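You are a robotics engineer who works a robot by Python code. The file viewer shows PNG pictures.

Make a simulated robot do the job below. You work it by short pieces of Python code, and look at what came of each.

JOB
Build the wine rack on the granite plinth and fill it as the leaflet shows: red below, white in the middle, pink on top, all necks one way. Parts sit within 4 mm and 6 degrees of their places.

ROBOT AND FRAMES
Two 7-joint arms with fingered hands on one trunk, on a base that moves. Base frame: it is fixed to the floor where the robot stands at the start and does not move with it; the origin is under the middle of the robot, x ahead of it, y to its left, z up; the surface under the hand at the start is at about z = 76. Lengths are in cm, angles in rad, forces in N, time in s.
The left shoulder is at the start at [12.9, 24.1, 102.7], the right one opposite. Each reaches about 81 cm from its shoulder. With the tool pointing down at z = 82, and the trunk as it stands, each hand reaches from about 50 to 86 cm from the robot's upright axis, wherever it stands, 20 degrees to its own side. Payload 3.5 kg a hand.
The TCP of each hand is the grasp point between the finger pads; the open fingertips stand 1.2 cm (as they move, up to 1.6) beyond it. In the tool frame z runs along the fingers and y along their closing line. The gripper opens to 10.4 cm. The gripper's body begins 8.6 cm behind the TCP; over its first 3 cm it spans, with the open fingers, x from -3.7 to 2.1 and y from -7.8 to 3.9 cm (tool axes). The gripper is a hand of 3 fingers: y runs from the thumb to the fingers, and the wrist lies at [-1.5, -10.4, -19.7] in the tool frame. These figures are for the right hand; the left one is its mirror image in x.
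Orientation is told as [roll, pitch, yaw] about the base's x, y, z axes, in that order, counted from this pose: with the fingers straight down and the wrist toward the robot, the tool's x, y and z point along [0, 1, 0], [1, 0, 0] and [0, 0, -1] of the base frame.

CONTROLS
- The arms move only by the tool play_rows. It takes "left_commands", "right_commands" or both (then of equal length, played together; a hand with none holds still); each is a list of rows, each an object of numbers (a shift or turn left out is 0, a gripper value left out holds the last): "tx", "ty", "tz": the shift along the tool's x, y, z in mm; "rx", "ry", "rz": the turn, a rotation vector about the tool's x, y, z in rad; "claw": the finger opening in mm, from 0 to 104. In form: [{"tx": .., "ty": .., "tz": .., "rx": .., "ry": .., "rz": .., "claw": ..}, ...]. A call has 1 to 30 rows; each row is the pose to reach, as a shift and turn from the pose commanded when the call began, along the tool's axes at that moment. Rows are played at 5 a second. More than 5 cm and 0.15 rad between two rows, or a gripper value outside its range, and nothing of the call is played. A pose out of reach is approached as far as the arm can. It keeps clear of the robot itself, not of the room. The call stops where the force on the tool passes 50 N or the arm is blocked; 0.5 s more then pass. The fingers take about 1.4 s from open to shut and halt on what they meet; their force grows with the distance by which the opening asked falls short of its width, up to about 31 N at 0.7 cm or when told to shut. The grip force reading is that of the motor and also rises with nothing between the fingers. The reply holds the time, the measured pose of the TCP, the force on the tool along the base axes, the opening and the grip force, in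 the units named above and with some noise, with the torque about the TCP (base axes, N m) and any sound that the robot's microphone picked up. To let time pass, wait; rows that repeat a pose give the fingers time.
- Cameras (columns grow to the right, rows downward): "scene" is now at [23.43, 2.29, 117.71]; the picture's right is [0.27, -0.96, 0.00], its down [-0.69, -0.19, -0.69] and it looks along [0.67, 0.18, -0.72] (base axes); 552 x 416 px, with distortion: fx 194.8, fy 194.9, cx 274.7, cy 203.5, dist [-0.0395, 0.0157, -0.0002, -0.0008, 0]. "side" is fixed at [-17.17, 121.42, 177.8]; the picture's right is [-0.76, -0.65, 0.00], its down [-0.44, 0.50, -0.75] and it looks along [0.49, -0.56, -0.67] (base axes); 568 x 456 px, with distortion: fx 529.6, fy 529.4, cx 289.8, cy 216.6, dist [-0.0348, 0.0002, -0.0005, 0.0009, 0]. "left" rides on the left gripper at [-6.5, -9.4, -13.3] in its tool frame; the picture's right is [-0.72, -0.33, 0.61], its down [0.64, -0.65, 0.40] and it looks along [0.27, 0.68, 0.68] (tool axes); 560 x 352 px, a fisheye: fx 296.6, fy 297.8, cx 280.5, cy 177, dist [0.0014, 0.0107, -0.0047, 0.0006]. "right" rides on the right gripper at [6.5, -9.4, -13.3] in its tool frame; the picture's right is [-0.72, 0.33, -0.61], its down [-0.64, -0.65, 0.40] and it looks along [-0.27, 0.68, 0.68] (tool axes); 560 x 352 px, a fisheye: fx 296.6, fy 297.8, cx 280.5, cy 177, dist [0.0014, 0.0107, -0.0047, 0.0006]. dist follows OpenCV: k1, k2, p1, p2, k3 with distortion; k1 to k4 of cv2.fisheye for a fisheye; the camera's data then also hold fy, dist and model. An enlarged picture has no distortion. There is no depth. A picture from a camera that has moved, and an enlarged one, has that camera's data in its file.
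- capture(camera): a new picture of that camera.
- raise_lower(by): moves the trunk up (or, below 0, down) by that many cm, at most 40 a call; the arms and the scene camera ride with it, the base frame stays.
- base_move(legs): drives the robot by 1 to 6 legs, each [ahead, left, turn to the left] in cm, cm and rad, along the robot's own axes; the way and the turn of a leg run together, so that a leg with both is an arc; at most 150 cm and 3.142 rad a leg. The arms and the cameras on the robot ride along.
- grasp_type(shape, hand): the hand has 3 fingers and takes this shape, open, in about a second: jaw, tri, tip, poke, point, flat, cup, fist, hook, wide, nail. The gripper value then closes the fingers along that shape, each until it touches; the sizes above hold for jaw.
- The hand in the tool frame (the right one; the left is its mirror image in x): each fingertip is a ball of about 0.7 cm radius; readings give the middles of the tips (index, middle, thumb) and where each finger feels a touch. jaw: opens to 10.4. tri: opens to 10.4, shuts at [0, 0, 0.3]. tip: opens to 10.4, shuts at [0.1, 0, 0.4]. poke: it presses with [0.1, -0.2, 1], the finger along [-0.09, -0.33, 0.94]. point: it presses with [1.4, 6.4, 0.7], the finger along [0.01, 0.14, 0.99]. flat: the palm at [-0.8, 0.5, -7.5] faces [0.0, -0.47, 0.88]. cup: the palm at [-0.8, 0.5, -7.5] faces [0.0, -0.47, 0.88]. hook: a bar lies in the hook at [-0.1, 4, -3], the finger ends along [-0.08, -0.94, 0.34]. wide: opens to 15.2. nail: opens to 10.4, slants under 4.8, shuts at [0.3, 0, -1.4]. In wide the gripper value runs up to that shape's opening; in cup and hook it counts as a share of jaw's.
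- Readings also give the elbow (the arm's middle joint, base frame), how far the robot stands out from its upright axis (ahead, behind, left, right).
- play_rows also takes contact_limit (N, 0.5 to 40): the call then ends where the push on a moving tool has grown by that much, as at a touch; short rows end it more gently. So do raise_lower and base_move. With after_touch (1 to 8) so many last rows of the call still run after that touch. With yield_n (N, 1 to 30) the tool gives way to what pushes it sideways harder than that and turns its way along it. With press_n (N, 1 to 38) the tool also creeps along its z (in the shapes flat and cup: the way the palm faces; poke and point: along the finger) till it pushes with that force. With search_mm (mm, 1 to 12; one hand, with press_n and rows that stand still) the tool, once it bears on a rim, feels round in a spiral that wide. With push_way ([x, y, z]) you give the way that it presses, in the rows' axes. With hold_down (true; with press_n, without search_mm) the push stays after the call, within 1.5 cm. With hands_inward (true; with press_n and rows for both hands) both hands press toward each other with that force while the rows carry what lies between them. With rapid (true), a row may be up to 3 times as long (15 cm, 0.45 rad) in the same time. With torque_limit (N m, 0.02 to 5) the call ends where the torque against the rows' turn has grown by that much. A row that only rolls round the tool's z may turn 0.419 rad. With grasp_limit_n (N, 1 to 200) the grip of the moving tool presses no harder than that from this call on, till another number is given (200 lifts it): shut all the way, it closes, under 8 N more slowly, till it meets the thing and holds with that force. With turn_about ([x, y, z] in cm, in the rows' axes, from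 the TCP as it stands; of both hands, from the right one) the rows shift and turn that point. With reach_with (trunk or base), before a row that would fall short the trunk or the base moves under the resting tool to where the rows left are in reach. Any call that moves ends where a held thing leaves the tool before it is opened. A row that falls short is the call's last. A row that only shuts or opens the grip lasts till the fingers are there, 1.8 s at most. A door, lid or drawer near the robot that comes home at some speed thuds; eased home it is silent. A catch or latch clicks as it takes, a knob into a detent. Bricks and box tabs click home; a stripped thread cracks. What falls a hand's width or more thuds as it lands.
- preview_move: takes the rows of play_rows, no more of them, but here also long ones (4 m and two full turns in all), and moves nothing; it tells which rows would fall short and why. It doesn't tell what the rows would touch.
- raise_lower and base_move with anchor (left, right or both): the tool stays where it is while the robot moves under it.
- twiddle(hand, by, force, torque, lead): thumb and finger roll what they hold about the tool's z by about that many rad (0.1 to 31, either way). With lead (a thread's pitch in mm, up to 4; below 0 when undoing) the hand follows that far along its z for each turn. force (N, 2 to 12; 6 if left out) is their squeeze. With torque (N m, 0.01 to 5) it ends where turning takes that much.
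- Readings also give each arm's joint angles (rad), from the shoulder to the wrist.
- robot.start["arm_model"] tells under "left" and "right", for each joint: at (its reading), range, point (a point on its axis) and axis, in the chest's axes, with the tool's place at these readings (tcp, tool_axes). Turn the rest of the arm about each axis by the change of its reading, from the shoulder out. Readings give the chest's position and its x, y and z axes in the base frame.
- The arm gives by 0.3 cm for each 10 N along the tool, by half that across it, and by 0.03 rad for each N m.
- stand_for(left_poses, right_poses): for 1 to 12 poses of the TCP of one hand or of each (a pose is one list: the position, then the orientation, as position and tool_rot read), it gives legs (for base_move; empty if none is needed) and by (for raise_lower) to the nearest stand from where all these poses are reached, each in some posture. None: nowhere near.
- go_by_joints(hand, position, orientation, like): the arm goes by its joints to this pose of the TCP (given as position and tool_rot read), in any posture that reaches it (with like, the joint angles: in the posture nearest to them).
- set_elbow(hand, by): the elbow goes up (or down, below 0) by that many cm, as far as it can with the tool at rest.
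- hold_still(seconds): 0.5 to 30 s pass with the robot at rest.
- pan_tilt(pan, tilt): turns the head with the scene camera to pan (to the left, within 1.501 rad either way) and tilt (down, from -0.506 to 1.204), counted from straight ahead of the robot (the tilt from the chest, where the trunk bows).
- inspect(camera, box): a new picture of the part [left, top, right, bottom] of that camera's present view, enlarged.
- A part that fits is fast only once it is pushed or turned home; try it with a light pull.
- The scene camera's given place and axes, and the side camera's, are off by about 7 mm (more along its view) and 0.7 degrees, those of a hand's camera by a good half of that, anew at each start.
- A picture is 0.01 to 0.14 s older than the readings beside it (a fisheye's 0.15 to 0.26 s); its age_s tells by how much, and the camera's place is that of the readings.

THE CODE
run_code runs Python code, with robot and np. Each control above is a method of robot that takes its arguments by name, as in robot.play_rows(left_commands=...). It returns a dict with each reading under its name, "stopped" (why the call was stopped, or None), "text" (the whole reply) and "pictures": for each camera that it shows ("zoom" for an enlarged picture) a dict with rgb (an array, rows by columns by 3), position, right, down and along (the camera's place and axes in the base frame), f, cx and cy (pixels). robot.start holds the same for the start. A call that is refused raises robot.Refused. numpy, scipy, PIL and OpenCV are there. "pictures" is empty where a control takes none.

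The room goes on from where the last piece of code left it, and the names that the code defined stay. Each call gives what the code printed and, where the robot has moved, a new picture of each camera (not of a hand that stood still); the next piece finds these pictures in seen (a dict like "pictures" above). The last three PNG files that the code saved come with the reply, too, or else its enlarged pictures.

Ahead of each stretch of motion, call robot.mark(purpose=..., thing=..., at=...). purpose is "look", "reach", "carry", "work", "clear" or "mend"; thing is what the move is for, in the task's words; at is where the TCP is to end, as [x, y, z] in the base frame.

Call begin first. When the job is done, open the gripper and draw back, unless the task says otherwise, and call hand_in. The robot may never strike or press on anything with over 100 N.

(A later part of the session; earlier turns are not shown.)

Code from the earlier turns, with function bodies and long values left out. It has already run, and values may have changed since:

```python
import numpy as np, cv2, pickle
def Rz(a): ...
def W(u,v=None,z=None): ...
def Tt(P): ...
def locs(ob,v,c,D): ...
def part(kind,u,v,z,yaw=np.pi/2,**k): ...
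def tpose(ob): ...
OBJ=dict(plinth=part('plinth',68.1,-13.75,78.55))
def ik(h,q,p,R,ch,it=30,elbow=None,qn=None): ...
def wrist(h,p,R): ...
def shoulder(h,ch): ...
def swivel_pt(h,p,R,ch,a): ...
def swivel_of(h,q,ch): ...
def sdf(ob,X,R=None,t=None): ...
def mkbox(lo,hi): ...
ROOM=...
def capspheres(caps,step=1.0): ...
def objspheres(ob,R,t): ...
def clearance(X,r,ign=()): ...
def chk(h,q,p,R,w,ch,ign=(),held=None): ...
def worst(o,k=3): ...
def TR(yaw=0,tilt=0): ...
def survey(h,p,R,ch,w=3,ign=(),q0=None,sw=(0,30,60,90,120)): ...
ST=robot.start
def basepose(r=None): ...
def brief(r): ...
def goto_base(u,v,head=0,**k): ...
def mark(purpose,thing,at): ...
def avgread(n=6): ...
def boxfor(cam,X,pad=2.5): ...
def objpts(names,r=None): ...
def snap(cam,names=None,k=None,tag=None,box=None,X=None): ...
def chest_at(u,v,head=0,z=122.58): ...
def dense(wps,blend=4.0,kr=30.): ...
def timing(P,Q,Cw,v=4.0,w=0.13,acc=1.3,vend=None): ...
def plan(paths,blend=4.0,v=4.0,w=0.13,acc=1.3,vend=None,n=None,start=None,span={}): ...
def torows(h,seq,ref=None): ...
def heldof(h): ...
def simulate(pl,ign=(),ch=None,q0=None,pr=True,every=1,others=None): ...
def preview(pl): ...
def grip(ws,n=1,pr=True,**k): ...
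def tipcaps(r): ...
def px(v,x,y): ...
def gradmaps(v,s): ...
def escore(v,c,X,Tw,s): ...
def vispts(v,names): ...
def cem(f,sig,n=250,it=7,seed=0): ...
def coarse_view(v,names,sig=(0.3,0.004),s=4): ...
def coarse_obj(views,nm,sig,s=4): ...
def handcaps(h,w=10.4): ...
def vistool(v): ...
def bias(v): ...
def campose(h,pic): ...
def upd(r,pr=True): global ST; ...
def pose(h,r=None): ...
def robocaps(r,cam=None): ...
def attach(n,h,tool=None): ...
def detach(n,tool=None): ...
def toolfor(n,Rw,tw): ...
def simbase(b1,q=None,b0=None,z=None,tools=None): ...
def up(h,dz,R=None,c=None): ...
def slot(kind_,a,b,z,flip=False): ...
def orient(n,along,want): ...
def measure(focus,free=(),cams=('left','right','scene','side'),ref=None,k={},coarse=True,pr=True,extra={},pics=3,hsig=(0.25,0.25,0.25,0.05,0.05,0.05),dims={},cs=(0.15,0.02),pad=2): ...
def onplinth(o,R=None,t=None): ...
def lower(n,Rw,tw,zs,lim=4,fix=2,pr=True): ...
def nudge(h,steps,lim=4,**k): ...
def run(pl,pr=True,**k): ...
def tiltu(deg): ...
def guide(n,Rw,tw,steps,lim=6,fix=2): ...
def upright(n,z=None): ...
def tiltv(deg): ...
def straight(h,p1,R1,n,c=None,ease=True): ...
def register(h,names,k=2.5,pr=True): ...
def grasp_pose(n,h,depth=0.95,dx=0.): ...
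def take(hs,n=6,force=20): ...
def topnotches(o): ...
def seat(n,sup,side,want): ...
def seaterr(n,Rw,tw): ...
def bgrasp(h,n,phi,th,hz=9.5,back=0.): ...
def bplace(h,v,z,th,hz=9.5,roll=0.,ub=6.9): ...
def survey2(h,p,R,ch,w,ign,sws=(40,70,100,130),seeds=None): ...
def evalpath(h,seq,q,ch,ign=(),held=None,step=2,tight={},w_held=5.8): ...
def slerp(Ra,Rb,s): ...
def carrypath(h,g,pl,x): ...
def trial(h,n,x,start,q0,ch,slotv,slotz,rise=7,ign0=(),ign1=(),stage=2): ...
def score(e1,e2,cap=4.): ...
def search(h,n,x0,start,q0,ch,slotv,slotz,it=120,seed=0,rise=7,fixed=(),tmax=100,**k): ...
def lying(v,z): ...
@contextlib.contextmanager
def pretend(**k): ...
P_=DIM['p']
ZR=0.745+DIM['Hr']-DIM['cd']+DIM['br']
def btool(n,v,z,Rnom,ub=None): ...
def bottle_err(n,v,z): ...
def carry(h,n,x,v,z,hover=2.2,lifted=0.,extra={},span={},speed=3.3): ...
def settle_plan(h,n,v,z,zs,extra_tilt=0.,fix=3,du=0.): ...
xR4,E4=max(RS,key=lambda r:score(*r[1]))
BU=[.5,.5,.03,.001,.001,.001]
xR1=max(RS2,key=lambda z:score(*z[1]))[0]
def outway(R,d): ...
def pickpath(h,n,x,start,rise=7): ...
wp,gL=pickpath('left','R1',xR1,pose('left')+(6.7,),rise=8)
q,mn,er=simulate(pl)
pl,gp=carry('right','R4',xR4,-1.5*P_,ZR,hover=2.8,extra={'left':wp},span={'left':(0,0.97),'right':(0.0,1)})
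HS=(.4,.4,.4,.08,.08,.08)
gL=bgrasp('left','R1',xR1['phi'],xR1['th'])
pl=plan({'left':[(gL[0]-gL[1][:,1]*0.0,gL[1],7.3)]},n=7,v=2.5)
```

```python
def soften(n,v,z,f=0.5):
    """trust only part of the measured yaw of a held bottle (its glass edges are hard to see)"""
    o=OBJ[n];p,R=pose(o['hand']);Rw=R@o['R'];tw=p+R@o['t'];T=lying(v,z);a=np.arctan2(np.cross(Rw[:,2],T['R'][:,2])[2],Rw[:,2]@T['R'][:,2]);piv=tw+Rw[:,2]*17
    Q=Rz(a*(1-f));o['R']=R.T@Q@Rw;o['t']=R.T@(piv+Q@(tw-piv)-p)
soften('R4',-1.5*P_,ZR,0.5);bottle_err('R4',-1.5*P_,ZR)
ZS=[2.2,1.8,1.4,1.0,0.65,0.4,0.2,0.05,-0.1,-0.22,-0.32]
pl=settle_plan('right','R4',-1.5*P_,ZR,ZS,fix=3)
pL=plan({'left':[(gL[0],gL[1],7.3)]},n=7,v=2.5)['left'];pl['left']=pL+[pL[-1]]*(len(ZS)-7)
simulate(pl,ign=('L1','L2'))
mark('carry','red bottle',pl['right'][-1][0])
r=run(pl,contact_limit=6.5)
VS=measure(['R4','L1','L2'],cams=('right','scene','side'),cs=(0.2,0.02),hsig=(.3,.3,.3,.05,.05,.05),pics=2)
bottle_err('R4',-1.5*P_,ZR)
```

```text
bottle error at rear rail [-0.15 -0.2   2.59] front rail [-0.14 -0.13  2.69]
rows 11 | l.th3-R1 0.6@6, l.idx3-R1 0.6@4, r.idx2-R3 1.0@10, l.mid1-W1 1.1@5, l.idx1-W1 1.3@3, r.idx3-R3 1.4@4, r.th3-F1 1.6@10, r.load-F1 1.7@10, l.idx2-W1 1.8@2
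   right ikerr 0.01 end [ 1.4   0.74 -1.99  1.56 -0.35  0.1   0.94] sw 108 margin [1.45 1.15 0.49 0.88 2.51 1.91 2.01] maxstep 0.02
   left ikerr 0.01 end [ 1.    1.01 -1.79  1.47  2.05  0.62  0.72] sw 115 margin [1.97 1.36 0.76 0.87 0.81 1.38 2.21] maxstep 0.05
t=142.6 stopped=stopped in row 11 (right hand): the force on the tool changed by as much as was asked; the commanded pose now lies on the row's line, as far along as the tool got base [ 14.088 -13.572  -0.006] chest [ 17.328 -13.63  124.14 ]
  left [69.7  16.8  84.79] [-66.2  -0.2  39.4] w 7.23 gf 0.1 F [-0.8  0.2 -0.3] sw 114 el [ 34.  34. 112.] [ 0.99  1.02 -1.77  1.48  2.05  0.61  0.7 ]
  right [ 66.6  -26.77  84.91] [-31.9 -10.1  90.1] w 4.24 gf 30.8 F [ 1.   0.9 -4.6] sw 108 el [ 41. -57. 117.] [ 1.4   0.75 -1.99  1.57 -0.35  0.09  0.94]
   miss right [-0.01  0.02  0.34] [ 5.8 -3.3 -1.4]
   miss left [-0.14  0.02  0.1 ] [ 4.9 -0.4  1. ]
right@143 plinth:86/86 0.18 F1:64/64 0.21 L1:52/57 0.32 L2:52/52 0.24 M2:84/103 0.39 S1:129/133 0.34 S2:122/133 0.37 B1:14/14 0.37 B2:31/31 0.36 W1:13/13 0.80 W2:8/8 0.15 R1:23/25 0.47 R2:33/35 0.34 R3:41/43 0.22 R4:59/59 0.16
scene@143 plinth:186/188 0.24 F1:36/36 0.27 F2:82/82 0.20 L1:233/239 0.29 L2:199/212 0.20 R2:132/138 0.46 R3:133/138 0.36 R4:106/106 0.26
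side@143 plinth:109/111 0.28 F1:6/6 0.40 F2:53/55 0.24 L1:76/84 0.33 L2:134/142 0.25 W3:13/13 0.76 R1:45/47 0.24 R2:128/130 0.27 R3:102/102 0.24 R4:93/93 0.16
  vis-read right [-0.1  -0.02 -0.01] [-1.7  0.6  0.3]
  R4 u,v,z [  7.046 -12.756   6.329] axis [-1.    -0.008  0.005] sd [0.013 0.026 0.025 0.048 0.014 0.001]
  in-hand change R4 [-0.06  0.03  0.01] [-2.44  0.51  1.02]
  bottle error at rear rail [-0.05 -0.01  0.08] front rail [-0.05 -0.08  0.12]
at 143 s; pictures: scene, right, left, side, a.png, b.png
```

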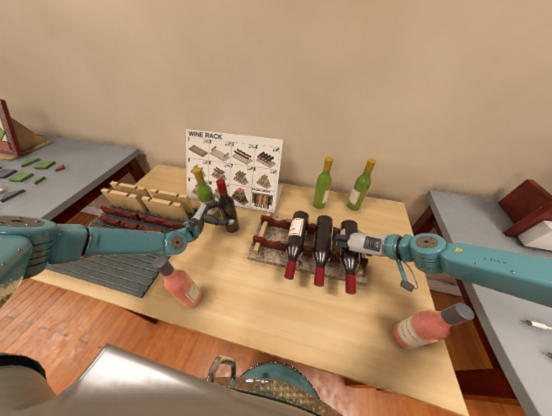

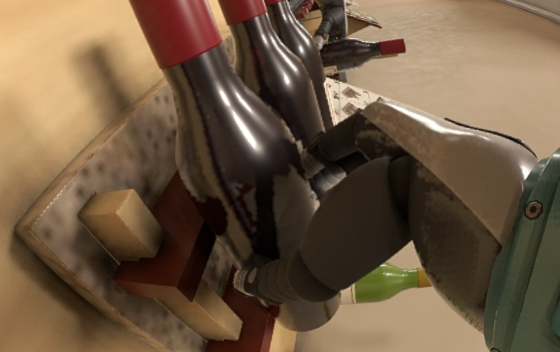

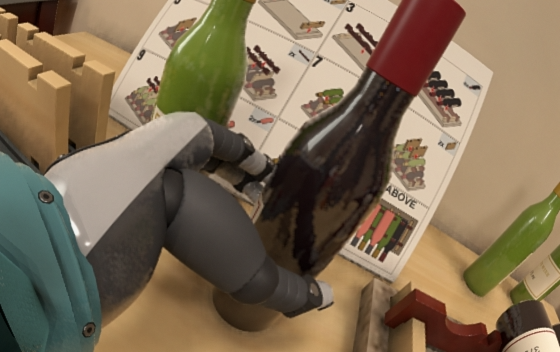

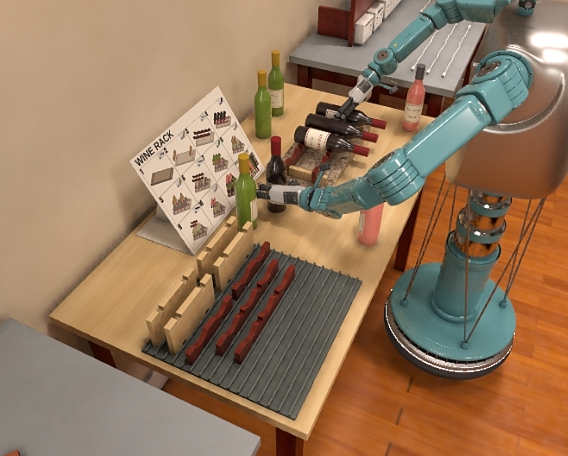

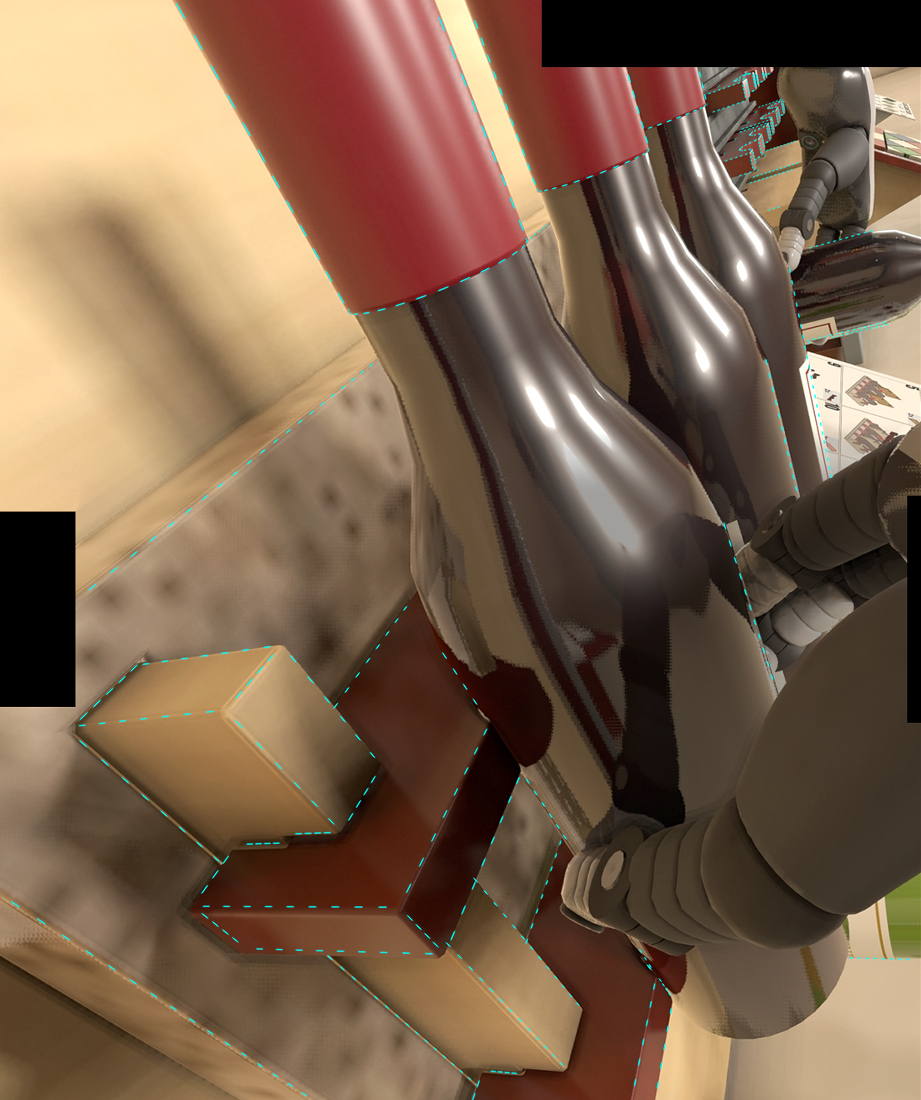

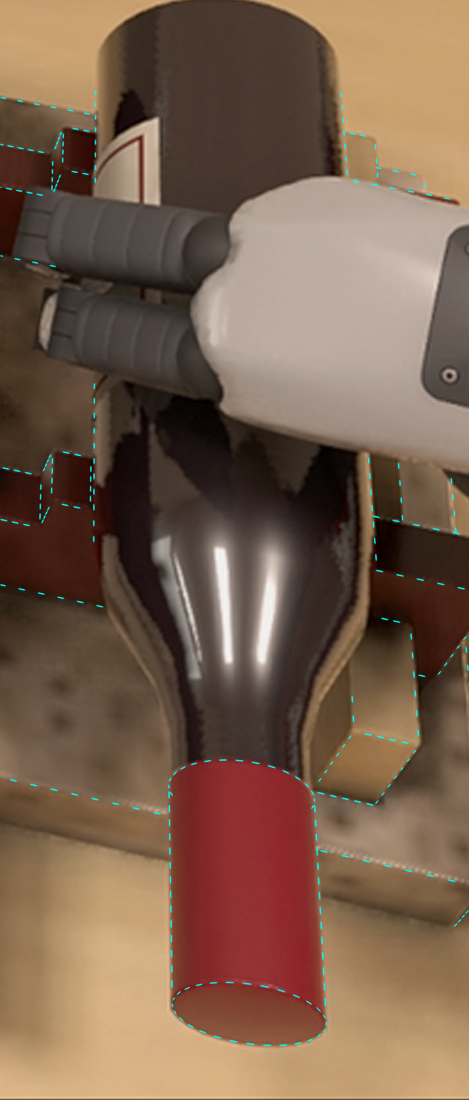

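```python
detach('R4')
mark('clear','red bottle',pose('right')[0]+[0,0,8])
VS=measure(['R1'],free=['R1'],cams=('left',),extra={'R1':[.02,.02,.02,.001,.001,.001]},cs=(0.02,0.001),pics=0)
print(Tt(pose('left')[0]-bgrasp('left','R1',xR1['phi'],xR1['th'])[0]))
r=grip({'right':6.7,'left':0},grasp_limit_n=200)
attach('R1','left')
VS=measure(['R1'],cams=('left','scene','side'),hsig=(.4,.4,.4,.05,.05,.05),cs=(0.3,0.03),pics=1)
VS=measure(['R4'],free=['R4'],cams=('right','scene','side'),cs=(0.2,0.02),extra={'R4':(.3,.3,.3,.03,.03,.03)},pics=0)
bottle_err('R4',-1.5*P_,ZR)
print(r['text'])
for n,o in ROOM.items(): print(n,{k:(np.round(Tt(v),1) if k=='t' else v) for k,v in o.items() if k!='R'})
```

```text
left@143 plinth:60/60 0.08 F2:31/33 0.22 L2:123/123 0.13 W1:23/24 0.12 W2:30/30 0.56 R1:83/85 0.22
  vis-read left [ 0.09  0.01 -0.13] [-1.7  1.2 -0.5]
  R1 u,v,z [ 2.019 30.57  -2.106] axis [-0.001 -0.003  1.   ] sd [0.018 0.014 0.012 0.001 0.001 0.001]
[-0.17   0.013 -0.021]
t=144.2 stopped=None base [ 14.088 -13.572  -0.006] chest [ 17.294 -13.64  124.15 ]
  left [69.67 16.78 84.81] [-66.2  -0.2  39.3] w 4.98 gf 31.7 F [-0.3  0.1  1.2] sw 114 el [ 34.  34. 112.] [ 0.99  1.02 -1.77  1.48  2.05  0.61  0.7 ]
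  right [ 66.62 -26.79  84.91] [-31.9 -10.1  90.1] w 6.82 gf 0.1 F [0.3 0.  0.6] sw 108 el [ 42. -57. 116.] [ 1.4   0.75 -1.99  1.57 -0.35  0.09  0.94]
   tips right [[0.58, 4.16, 0.41], [-1.08, 3.99, 0.36], [0.02, -4.25, 0.28]] []
   tips left [[-0.59, 3.1, 0.43], [1.24, 3.23, 0.3], [0.02, -3.42, 0.3]] [('left_touch', [[-0.64, 2.84, 0.42], [1.07, 2.76, 0.34], [0.1, -2.98, 0.28]])]
left@144 plinth:59/59 0.09 F2:30/32 0.24 L2:118/118 0.10 W1:26/27 0.11 W2:28/28 0.58 R1:84/86 0.15
scene@144 R1:90/92 0.23
side@144 plinth:15/15 0.04 L2:28/28 0.20 R1:98/101 0.13
  vis-read left [ 0.06  0.07 -0.06] [-0.5  0.5  0.6]
  R1 u,v,z [ 1.789 30.575 -2.075] axis [ 0.002 -0.002  1.   ] sd [0.042 0.021 0.012 0.001 0.002 0.05 ]
  in-hand change R1 [-0.03 -0.26 -0.16] [-5.43  0.1  -2.51]
right@144 plinth:66/66 0.24 F1:57/57 0.19 L1:54/57 0.21 L2:42/42 0.34 M2:20/20 0.14 S1:126/131 0.37 S2:123/131 0.38 B1:17/17 0.35 B2:31/31 0.34 W1:17/17 0.92 W2:4/4 0.48 R2:28/32 0.31 R3:38/40 0.16 R4:57/59 0.10
scene@144 plinth:24/24 0.09 F1:37/39 0.28 L1:16/17 0.37 L2:16/16 0.28 R4:103/103 0.23
side@144 plinth:14/14 0.42 F1:6/6 0.28 R2:7/7 0.72 R3:32/32 0.55 R4:92/93 0.18
  vis-read right [-0.12 -0.02 -0.01] [-1.3  0.4  0.4]
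  R4 u,v,z [  7.041 -12.821   6.315] axis [-1.     0.001  0.003] sd [0.014 0.028 0.024 0.029 0.008 0.002]
  bottle error at rear rail [-0.06 -0.05  0.06] front rail [-0.06 -0.05  0.08]
clock: 144.2
left_position: [62.51, 35.33, 84.92]
left_tool_rot: [-1.156, -0.003, 0.964]
left_contact_force: [-0.3, 0.0, 1.2]
left_mean force: [-0.13, 0.04, 0.04]
left_moment: [-0.01, -0.01, -0.05]
left_grip_width: 4.98
left_grip_force: 31.7
left_shape: jaw
left_fingertips: [[-0.59, 3.1, 0.43], [1.24, 3.23, 0.3], [0.02, -3.42, 0.3]]
left_touch: [[-0.64, 2.84, 0.42], [1.07, 2.76, 0.34], [0.1, -2.98, 0.28]]
left_joint angles: [0.988, 1.018, -1.77, 1.484, 2.053, 0.613, 0.7]
left_elbow: [22.9, 42.25, 111.78]
right_position: [71.33, -7.33, 84.78]
right_tool_rot: [-0.558, -0.175, 1.855]
right_contact_force: [0.3, 0.1, 0.6]
right_mean force: [-0.12, 0.68, -0.9]
right_moment: [0.0, 0.0, 0.02]
right_grip_width: 6.82
right_grip_force: 0.1
right_shape: jaw
right_fingertips: [[0.58, 4.16, 0.41], [-1.08, 3.99, 0.36], [0.02, -4.25, 0.28]]
right_joint angles: [1.401, 0.747, -1.988, 1.571, -0.346, 0.089, 0.935]
right_elbow: [55.7, -43.07, 116.29]
left joints allow a turn about the tool's z of: [1.222, -0.524]
right joints allow a turn about the tool's z of: [3.142, -4.189]
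trunk travel left (down, up): [-33.5, 41.9]
robot x, y, heading: [17.29, -9.15, 0.274]
stands out: [59.8, 24.0, 54.8, 50.1]
chest position: [20.39, -8.33, 124.15]
chest axes: [[0.9589, 0.2651, -0.1013], [-0.2664, 0.9638, 0.0], [0.0977, 0.027, 0.9949]]
head pan, tilt: [0.271, 0.805]
table {'kind': 'box', 't': array([0., 0., 0.]), 'box': (array([ 34.2, -53.5,  62. ]), array([101.5,  76. ,  76. ]))}
tray {'kind': 'box', 't': array([0., 0., 0.]), 'box': (array([37.4, 33. , 75. ]), array([75.5, 74.5, 77.3]))}
wall {'kind': 'box', 't': array([0., 0., 0.]), 'box': (array([ 101.5, -200. ,    0. ]), array([120., 200., 250.]))}
leaflet {'kind': 'box', 't': array([81.8, -0. , 76. ]), 'box': (array([0., 2., 0.]), array([ 1. , 44.2, 30. ]))}
lstand {'kind': 'box', 't': array([0., 0., 0.]), 'box': (array([90.,  2., 76.]), array([103.,  44.,  88.]))}
at 144 s; pictures: scene, right, left, side, a.png
```

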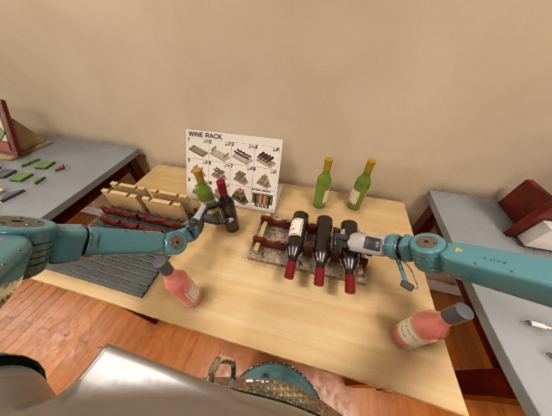

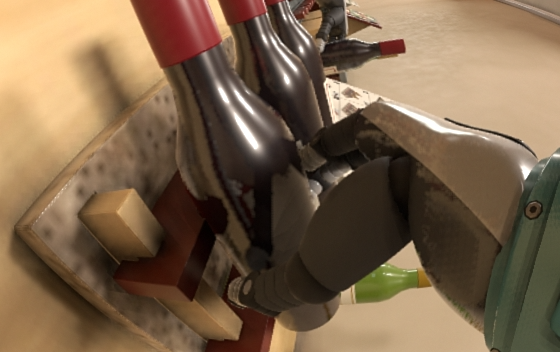

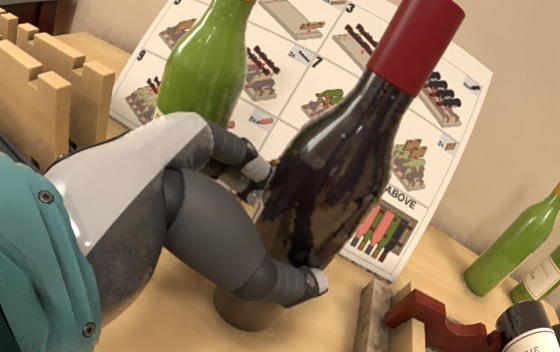

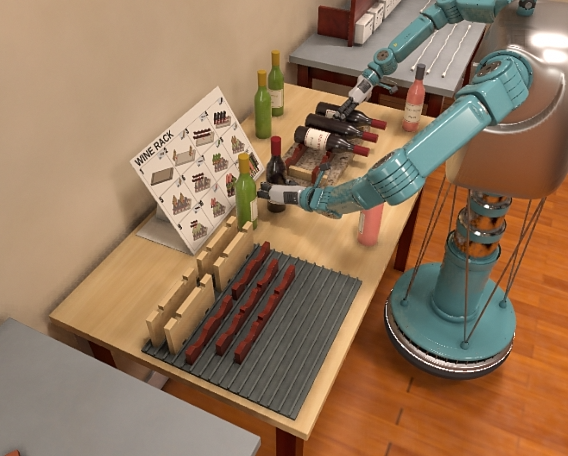

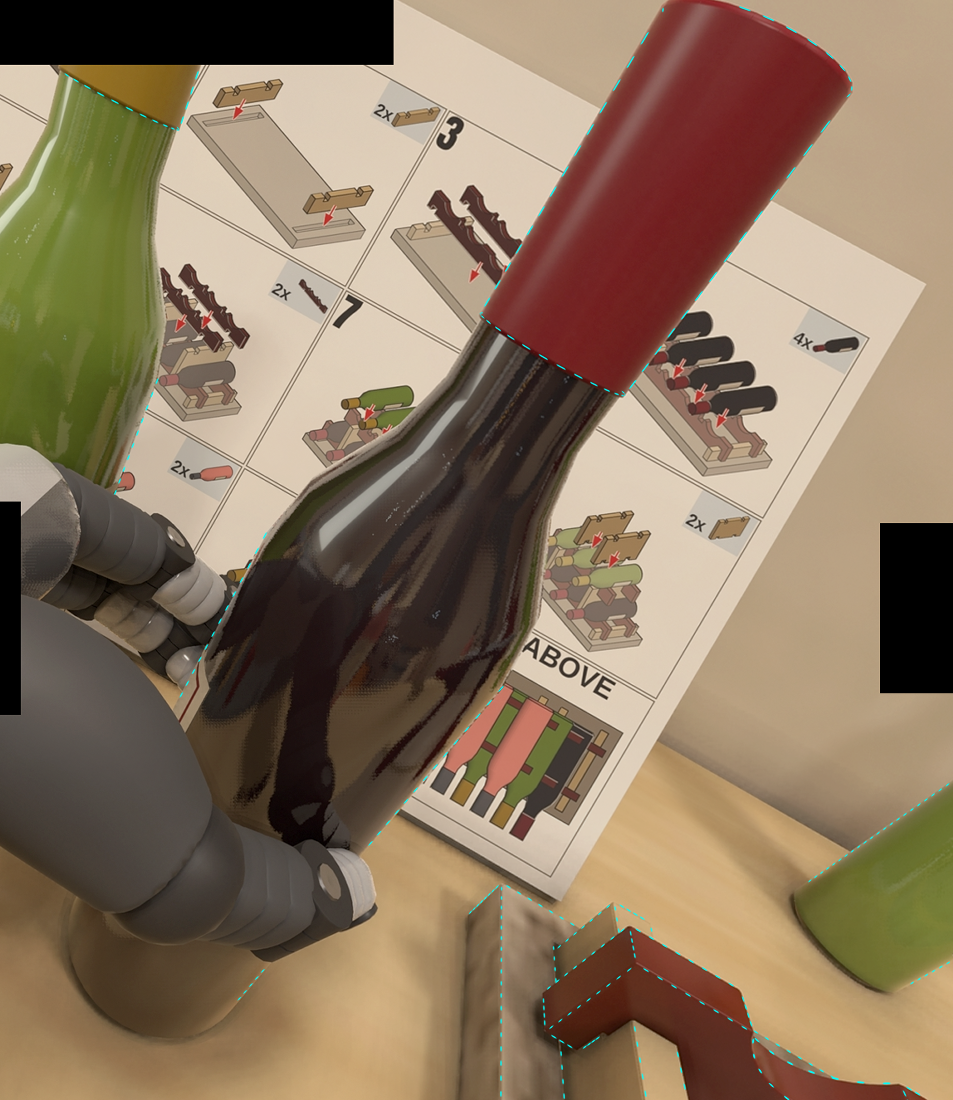

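```python
TS=(13.8,48.0,0.)
chT=chest_at(*TS,z=ST['chest position'][2])
for h,n in (('right','B1'),('left','B2'),('right','B3'),('left','B4')):
    for dep in (0.95,1.3):
        g=grasp_pose(n,h,depth=dep);q,e=ik(h,[1.3,0.4,-1.8,1.3,0.5,-0.8,1.5],*g,chT,60)
        o=chk(h,q,*g,2.2,chT,(n,));print(h,n,dep,round(e,2),worst(o,3),q.round(2))
b=basepose();print(b)
def travel(h,n,z=105.,stand=TS):
    c=Tt(OBJ[n]['t']);b=basepose();return W(c[0]-stand[0]+b[0],c[1]-stand[1]+b[1],z)
tR=travel('right','B1');print(Tt(tR))
p0,Ra=pose('right')
wpR=[(p0+outway(Ra,8),Ra,6.7),(tR,TR(),2.2)]
xR1['roll']=12.
pl,gp=carry('left','R1',xR1,1.5*P_,ZR,hover=2.8,extra={'right':wpR},span={'right':(0,0.9)})
q,mn,er=simulate(pl);print(sorted([(float(round(d[0],1)),k,d[1]) for k,d in mn.items()])[:22]);preview(pl);
```

```text
right B1 0.95 0.0 mid2-B3 0.5, th3-S1 3.9, th3-tray 6.8 [ 1.37  0.29 -1.79  1.49  0.61 -1.14  1.53]
right B1 1.3 0.0 mid2-B3 0.4, th3-S1 3.6, th3-tray 6.4 [ 1.36  0.28 -1.79  1.48  0.6  -1.14  1.54]
left B2 0.95 0.0 idx2-B4 0.6, th3-S2 3.8, th3-tray 6.8 [ 1.4   0.62 -1.83  1.67  0.59 -1.01  1.47]
left B2 1.3 0.0 idx2-B4 0.5, th3-S2 3.5, th3-tray 6.4 [ 1.39  0.61 -1.83  1.66  0.59 -1.    1.47]
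right B3 0.95 0.0 th2-B1 0.1, th3-tray 6.8, th3-S1 7.2 [ 1.39  0.2  -1.79  1.24  0.71 -1.01  1.41]
right B3 1.3 0.0 th2-B1 -0.1, th3-tray 6.4, th3-S1 7.0 [ 1.38  0.2  -1.8   1.23  0.7  -1.01  1.41]
left B4 0.95 0.0 th2-B2 0.1, th3-tray 6.8, th3-S2 7.1 [ 1.42  0.52 -1.83  1.43  0.71 -0.9   1.34]
left B4 1.3 0.0 th2-B2 -0.1, th3-tray 6.4, th3-S2 6.9 [ 1.41  0.52 -1.83  1.42  0.7  -0.89  1.35]
[ 14.088 -13.572  -0.006]
[ 68.489 -17.766 105.   ]
rows 27 | r.th3-R4 0.3@0, l.load-table 0.7@0, r.idx3-R3 0.9@0, l.mid1-W1 1.7@0, l.load-L1 2.0@26, l.load-L2 2.1@26, r.th3-L1 2.2@0, l.idx3-R2 2.3@26, r.th3-F1 2.3@0
   left ikerr 0.01 end [ 1.67  0.67 -2.29  1.56  0.32  0.23  0.58] sw 123 margin [1.23 1.08 0.25 0.65 0.76 1.4  2.16] maxstep 0.16
   right ikerr 0.01 end [ 2.24  0.14 -2.29  1.67  1.38 -0.85  1.62] sw 136 margin [0.72 0.54 0.16 0.58 1.48 1.15 1.37] maxstep 0.12
[(0.3, ('r.th3', 'R4'), 0), (0.7, ('l.load', 'table'), 0), (0.9, ('r.idx3', 'R3'), 0), (1.7, ('l.mid1', 'W1'), 0), (2.0, ('l.load', 'L1'), 26), (2.1, ('l.load', 'L2'), 26), (2.2, ('r.th3', 'L1'), 0), (2.3, ('l.idx3', 'R2'), 26), (2.3, ('r.th3', 'F1'), 0), (2.5, ('l.wrist', 'P1'), 6), (3.1, ('l.load', 'R2'), 26), (3.5, ('r.fore', 'P2'), 0), (3.6, ('l.th3', 'L1'), 26), (4.1, ('l.load', 'F2'), 26), (4.4, ('l.th3', 'F2'), 26), (4.4, ('r.cam', 'P2'), 3), (4.7, ('r.th3', 'L2'), 0), (5.3, ('r.th3', 'plinth'), 0), (5.5, ('l.th3', 'L2'), 26), (5.6, ('l.load', 'W1'), 0), (6.2, ('l.load', 'plinth'), 26), (7.4, ('l.cam', 'P1'), 13)]
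preview: every row is in reach
left fingertips at the last pose, as now bent (base frame): [[64.9, 13.9, 87.8], [66.3, 14.4, 88.6], [63.6, 20.2, 86.8]]
right fingertips at the last pose, as now bent (base frame): [[74.6, 3.7, 104.5], [75.0, 2.0, 104.5], [66.8, 0.8, 104.6]]
at 144 s; pictures: scene, side
```

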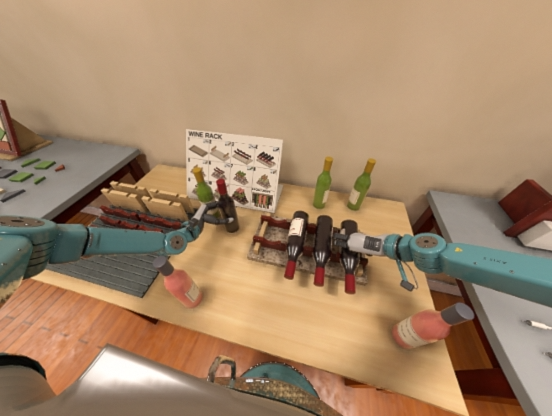

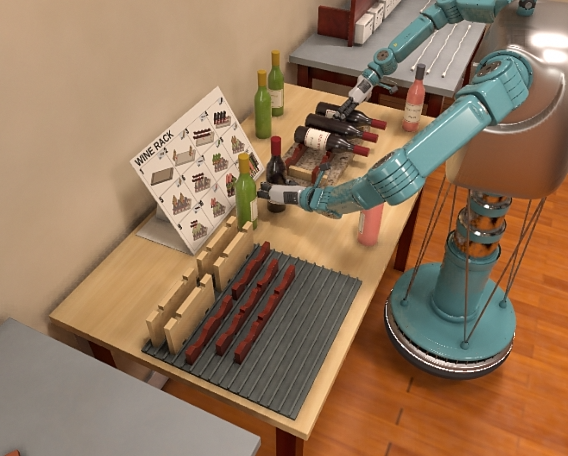

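```python
mark('carry','red bottle',gp[0])
r=run(pl)
VS=measure(['R1','L1','L2'],cams=('left','scene','side'),cs=(0.3,0.05),hsig=HS)
bottle_err('R1',1.5*P_,ZR)
print(ST['left_fingertips'],ST.get('left_touch'))
```

```text
t=150.1 stopped=None base [ 14.088 -13.572  -0.006] chest [ 17.366 -13.859 124.22 ]
  left [66.62 -1.34 87.53] [ 23.6 -12.2 -90.4] w 4.3 gf 31.2 F [ 0.9  0.7 -5.3] sw 122 el [ 45.  27. 122.] [ 1.66  0.67 -2.28  1.55  0.29  0.24  0.6 ]
  right [ 68.65 -17.7  104.92] [-0.1  0.  -0.1] w 2.34 gf 0.1 F [ 0.5 -1.   0.3] sw 119 el [ 47. -43. 134.] [ 2.06  0.25 -2.05  1.66  1.23 -1.08  1.55]
   miss left [ 0.1  -0.09 -0.04] [-3.8  1.4 -3.9]
   miss right [ 0.16  0.06 -0.08] [-1.6  0.4 -1.1]
left@150 plinth:114/114 0.25 F2:74/74 0.16 L1:95/95 0.22 L2:87/88 0.13 W2:5/5 0.34 R1:89/93 0.13 R2:45/46 0.15 R3:80/84 0.15 R4:70/72 0.18 P2:7/7 0.57
scene@150 plinth:103/106 0.29 F1:39/40 0.33 F2:41/42 0.41 L1:173/176 0.24 L2:129/133 0.26 W2:17/17 0.45 W3:18/21 0.77 R1:95/100 0.24 R2:99/105 0.44 R3:85/91 0.41 R4:61/66 0.41
side@150 plinth:124/124 0.56 F2:77/77 0.14 L1:92/93 0.22 L2:91/91 0.24 W3:10/10 0.90 R1:98/98 0.37 R2:23/23 0.15 R3:12/12 0.39
  vis-read left [ 0.09  0.17 -0.01] [1.3 2.3 0.8]
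  R1 u,v,z [ 7.237 12.89   8.527] axis [-0.999 -0.004  0.037] sd [0.013 0.042 0.038 0.077 0.022 0.004]
  in-hand change R1 [-0.22 -0.17  0.37] [10.35 -1.91  3.87]
  bottle error at rear rail [0.14 0.11 2.35] front rail [0.15 0.08 2.71]
[[-0.69, 3.03, 0.36], [1.13, 3.03, 0.37], [-0.16, -3.57, 0.31]] [[-0.67, 2.7, 0.43], [1.13, 2.66, 0.48], [-0.19, -3.12, 0.26]]
at 150 s; pictures: scene, right, left, side, a.png, b.png, c.png
```

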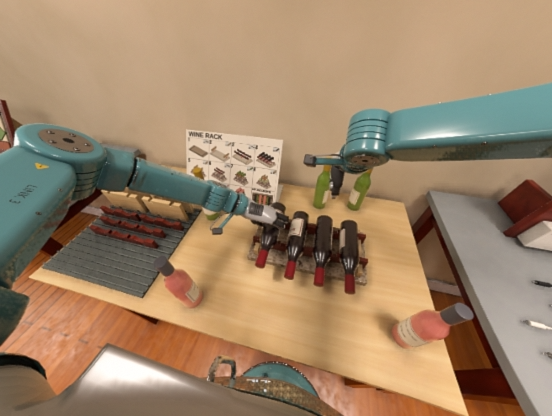

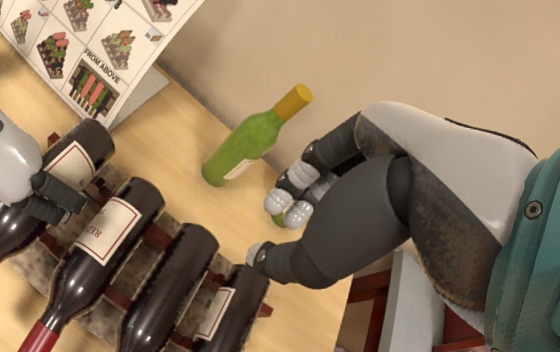

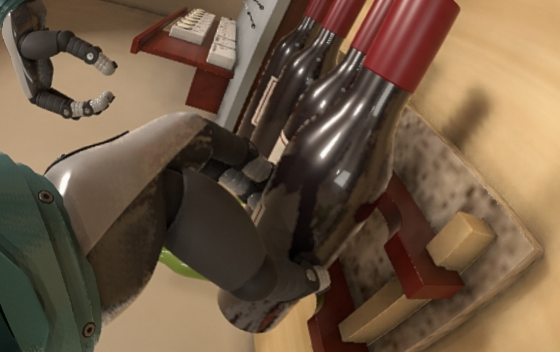

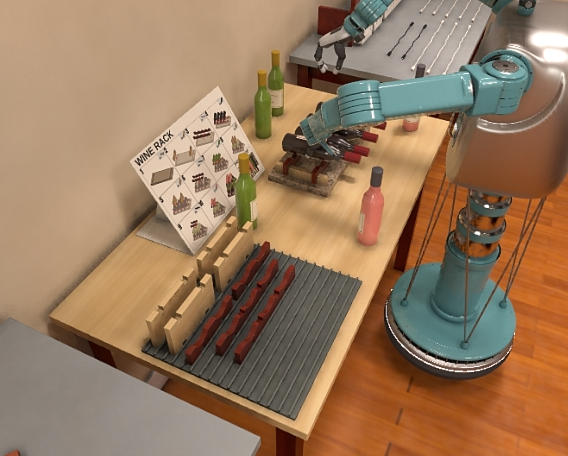

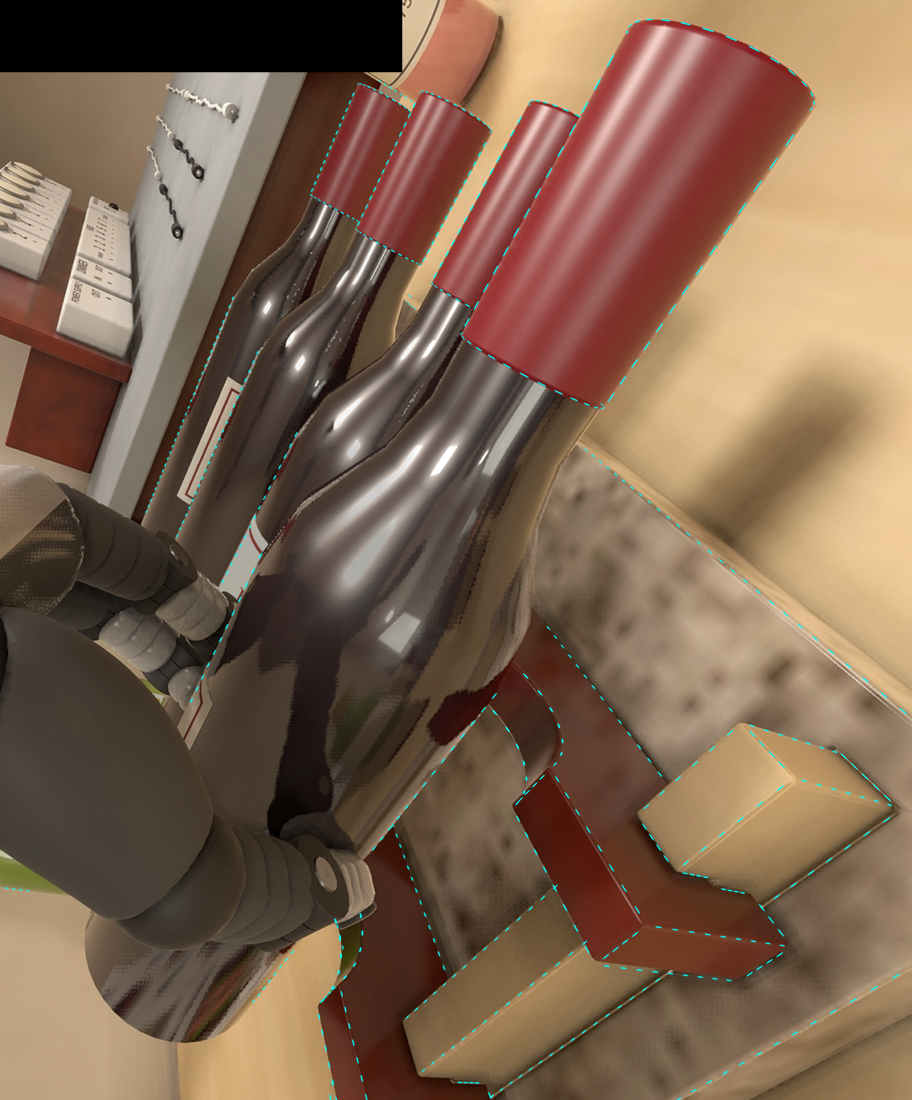

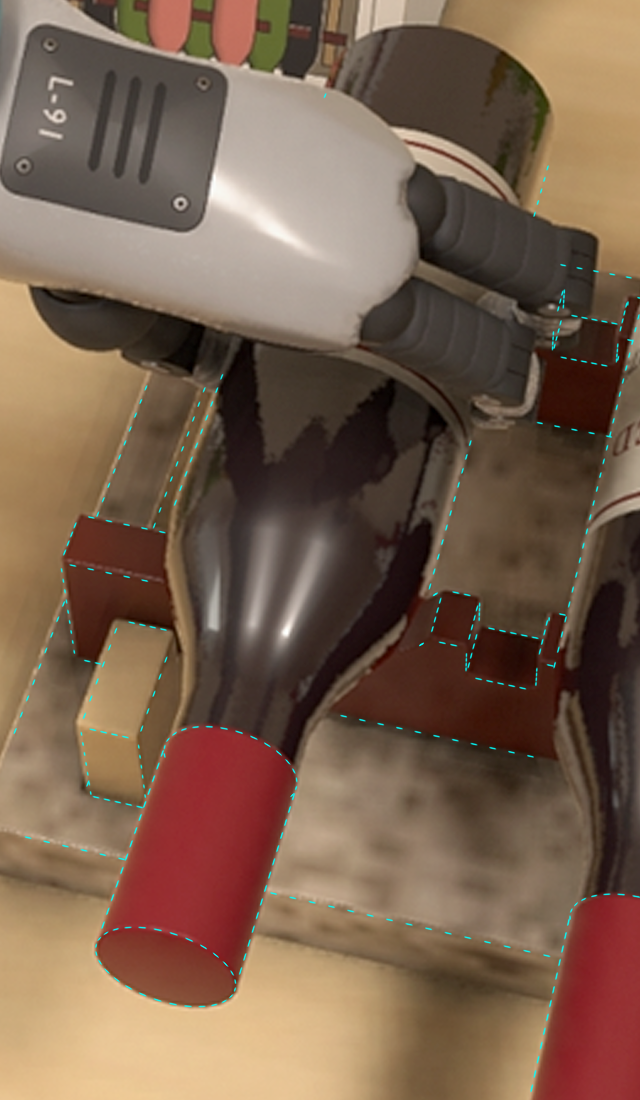

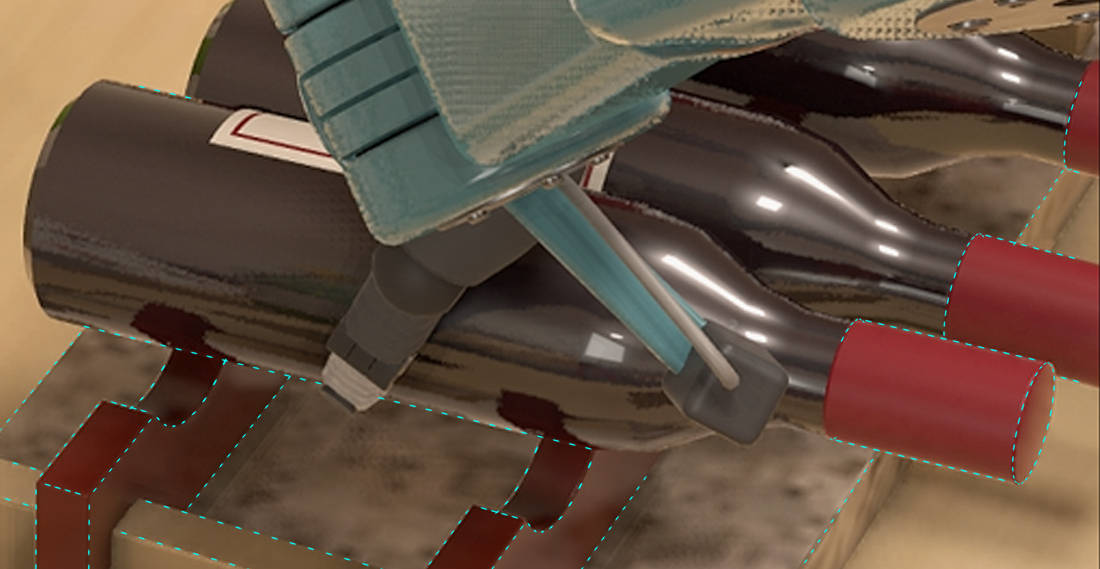

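```python
ZS=[2.2,1.75,1.3,0.9,0.6,0.35,0.15,0.0,-0.12,-0.24,-0.34]
pl=settle_plan('left','R1',1.5*P_,ZR,ZS,fix=3)
simulate(pl,ign=('L1','L2'))
r=run(pl,contact_limit=6.5)
VS=measure(['R1','L1','L2'],cams=('left','scene','side'),cs=(0.2,0.02),hsig=(.3,.3,.3,.05,.05,.05),pics=2)
bottle_err('R1',1.5*P_,ZR)
```

```text
rows 11 | l.idx2-R2 1.2@10, l.idx3-R2 1.3@7, l.th3-F2 1.4@10, l.load-F2 1.7@10, l.load-R2 2.7@6, l.load-plinth 3.0@10, l.th3-plinth 4.4@10, l.load-table 5.2@10, l.th3-table 6.6@10
   left ikerr 0.00 end [ 1.53  0.69 -2.19  1.49  0.27  0.23  0.51] sw 119 margin [1.33 1.09 0.3  0.97 2.58 1.77 2.42] maxstep 0.03
t=153.1 stopped=stopped in row 11 (left hand): the force on the tool changed by as much as was asked; the commanded pose now lies on the row's line, as far along as the tool got base [ 14.088 -13.572  -0.006] chest [ 17.344 -13.863 124.22 ]
  left [66.46 -1.39 85.02] [ 25.7 -12.1 -90.7] w 4.32 gf 31.2 F [ 0. -1. -5.] sw 118 el [ 44.  27. 119.] [ 1.54  0.69 -2.19  1.51  0.27  0.22  0.52]
  right [ 68.62 -17.71 104.91] [-0.1  0.  -0.1] w 2.34 gf 0.1 F [-0.9 -1.  -0.2] sw 119 el [ 47. -43. 134.] [ 2.06  0.25 -2.05  1.66  1.23 -1.08  1.55]
   miss left [-0.09 -0.13  0.42] [ 0.1 -1.3  5.3]
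left@153 plinth:94/94 0.12 F2:62/64 0.14 L1:67/67 0.14 L2:58/58 0.18 W2:4/4 0.37 R1:81/83 0.11 R2:70/72 0.13 R3:47/48 0.20 R4:43/51 0.32
scene@153 plinth:106/107 0.28 F1:39/40 0.37 F2:41/41 0.44 L1:161/166 0.26 L2:127/131 0.25 W3:4/5 0.12 R1:102/103 0.28 R2:97/105 0.40 R3:85/91 0.40 R4:63/66 0.50
side@153 plinth:103/103 0.57 F2:75/77 0.20 L1:64/66 0.26 L2:66/66 0.25 W3:10/10 0.85 R1:86/87 0.13 R2:25/25 0.34 R3:4/4 0.45 R4:7/7 0.06
  vis-read left [ 0.1   0.07 -0.03] [-0.1  2.6  0.5]
  R1 u,v,z [ 7.233 12.658  6.418] axis [-1.     0.01  -0.001] sd [0.012 0.032 0.032 0.048 0.013 0.002]
  in-hand change R1 [ 0.16  0.13 -0.02] [-0.29 -0.03  0.85]
  bottle error at rear rail [ 0.13 -0.09  0.15] front rail [0.13 0.   0.14]
at 153 s; pictures: scene, left, side, a.png, b.png
```

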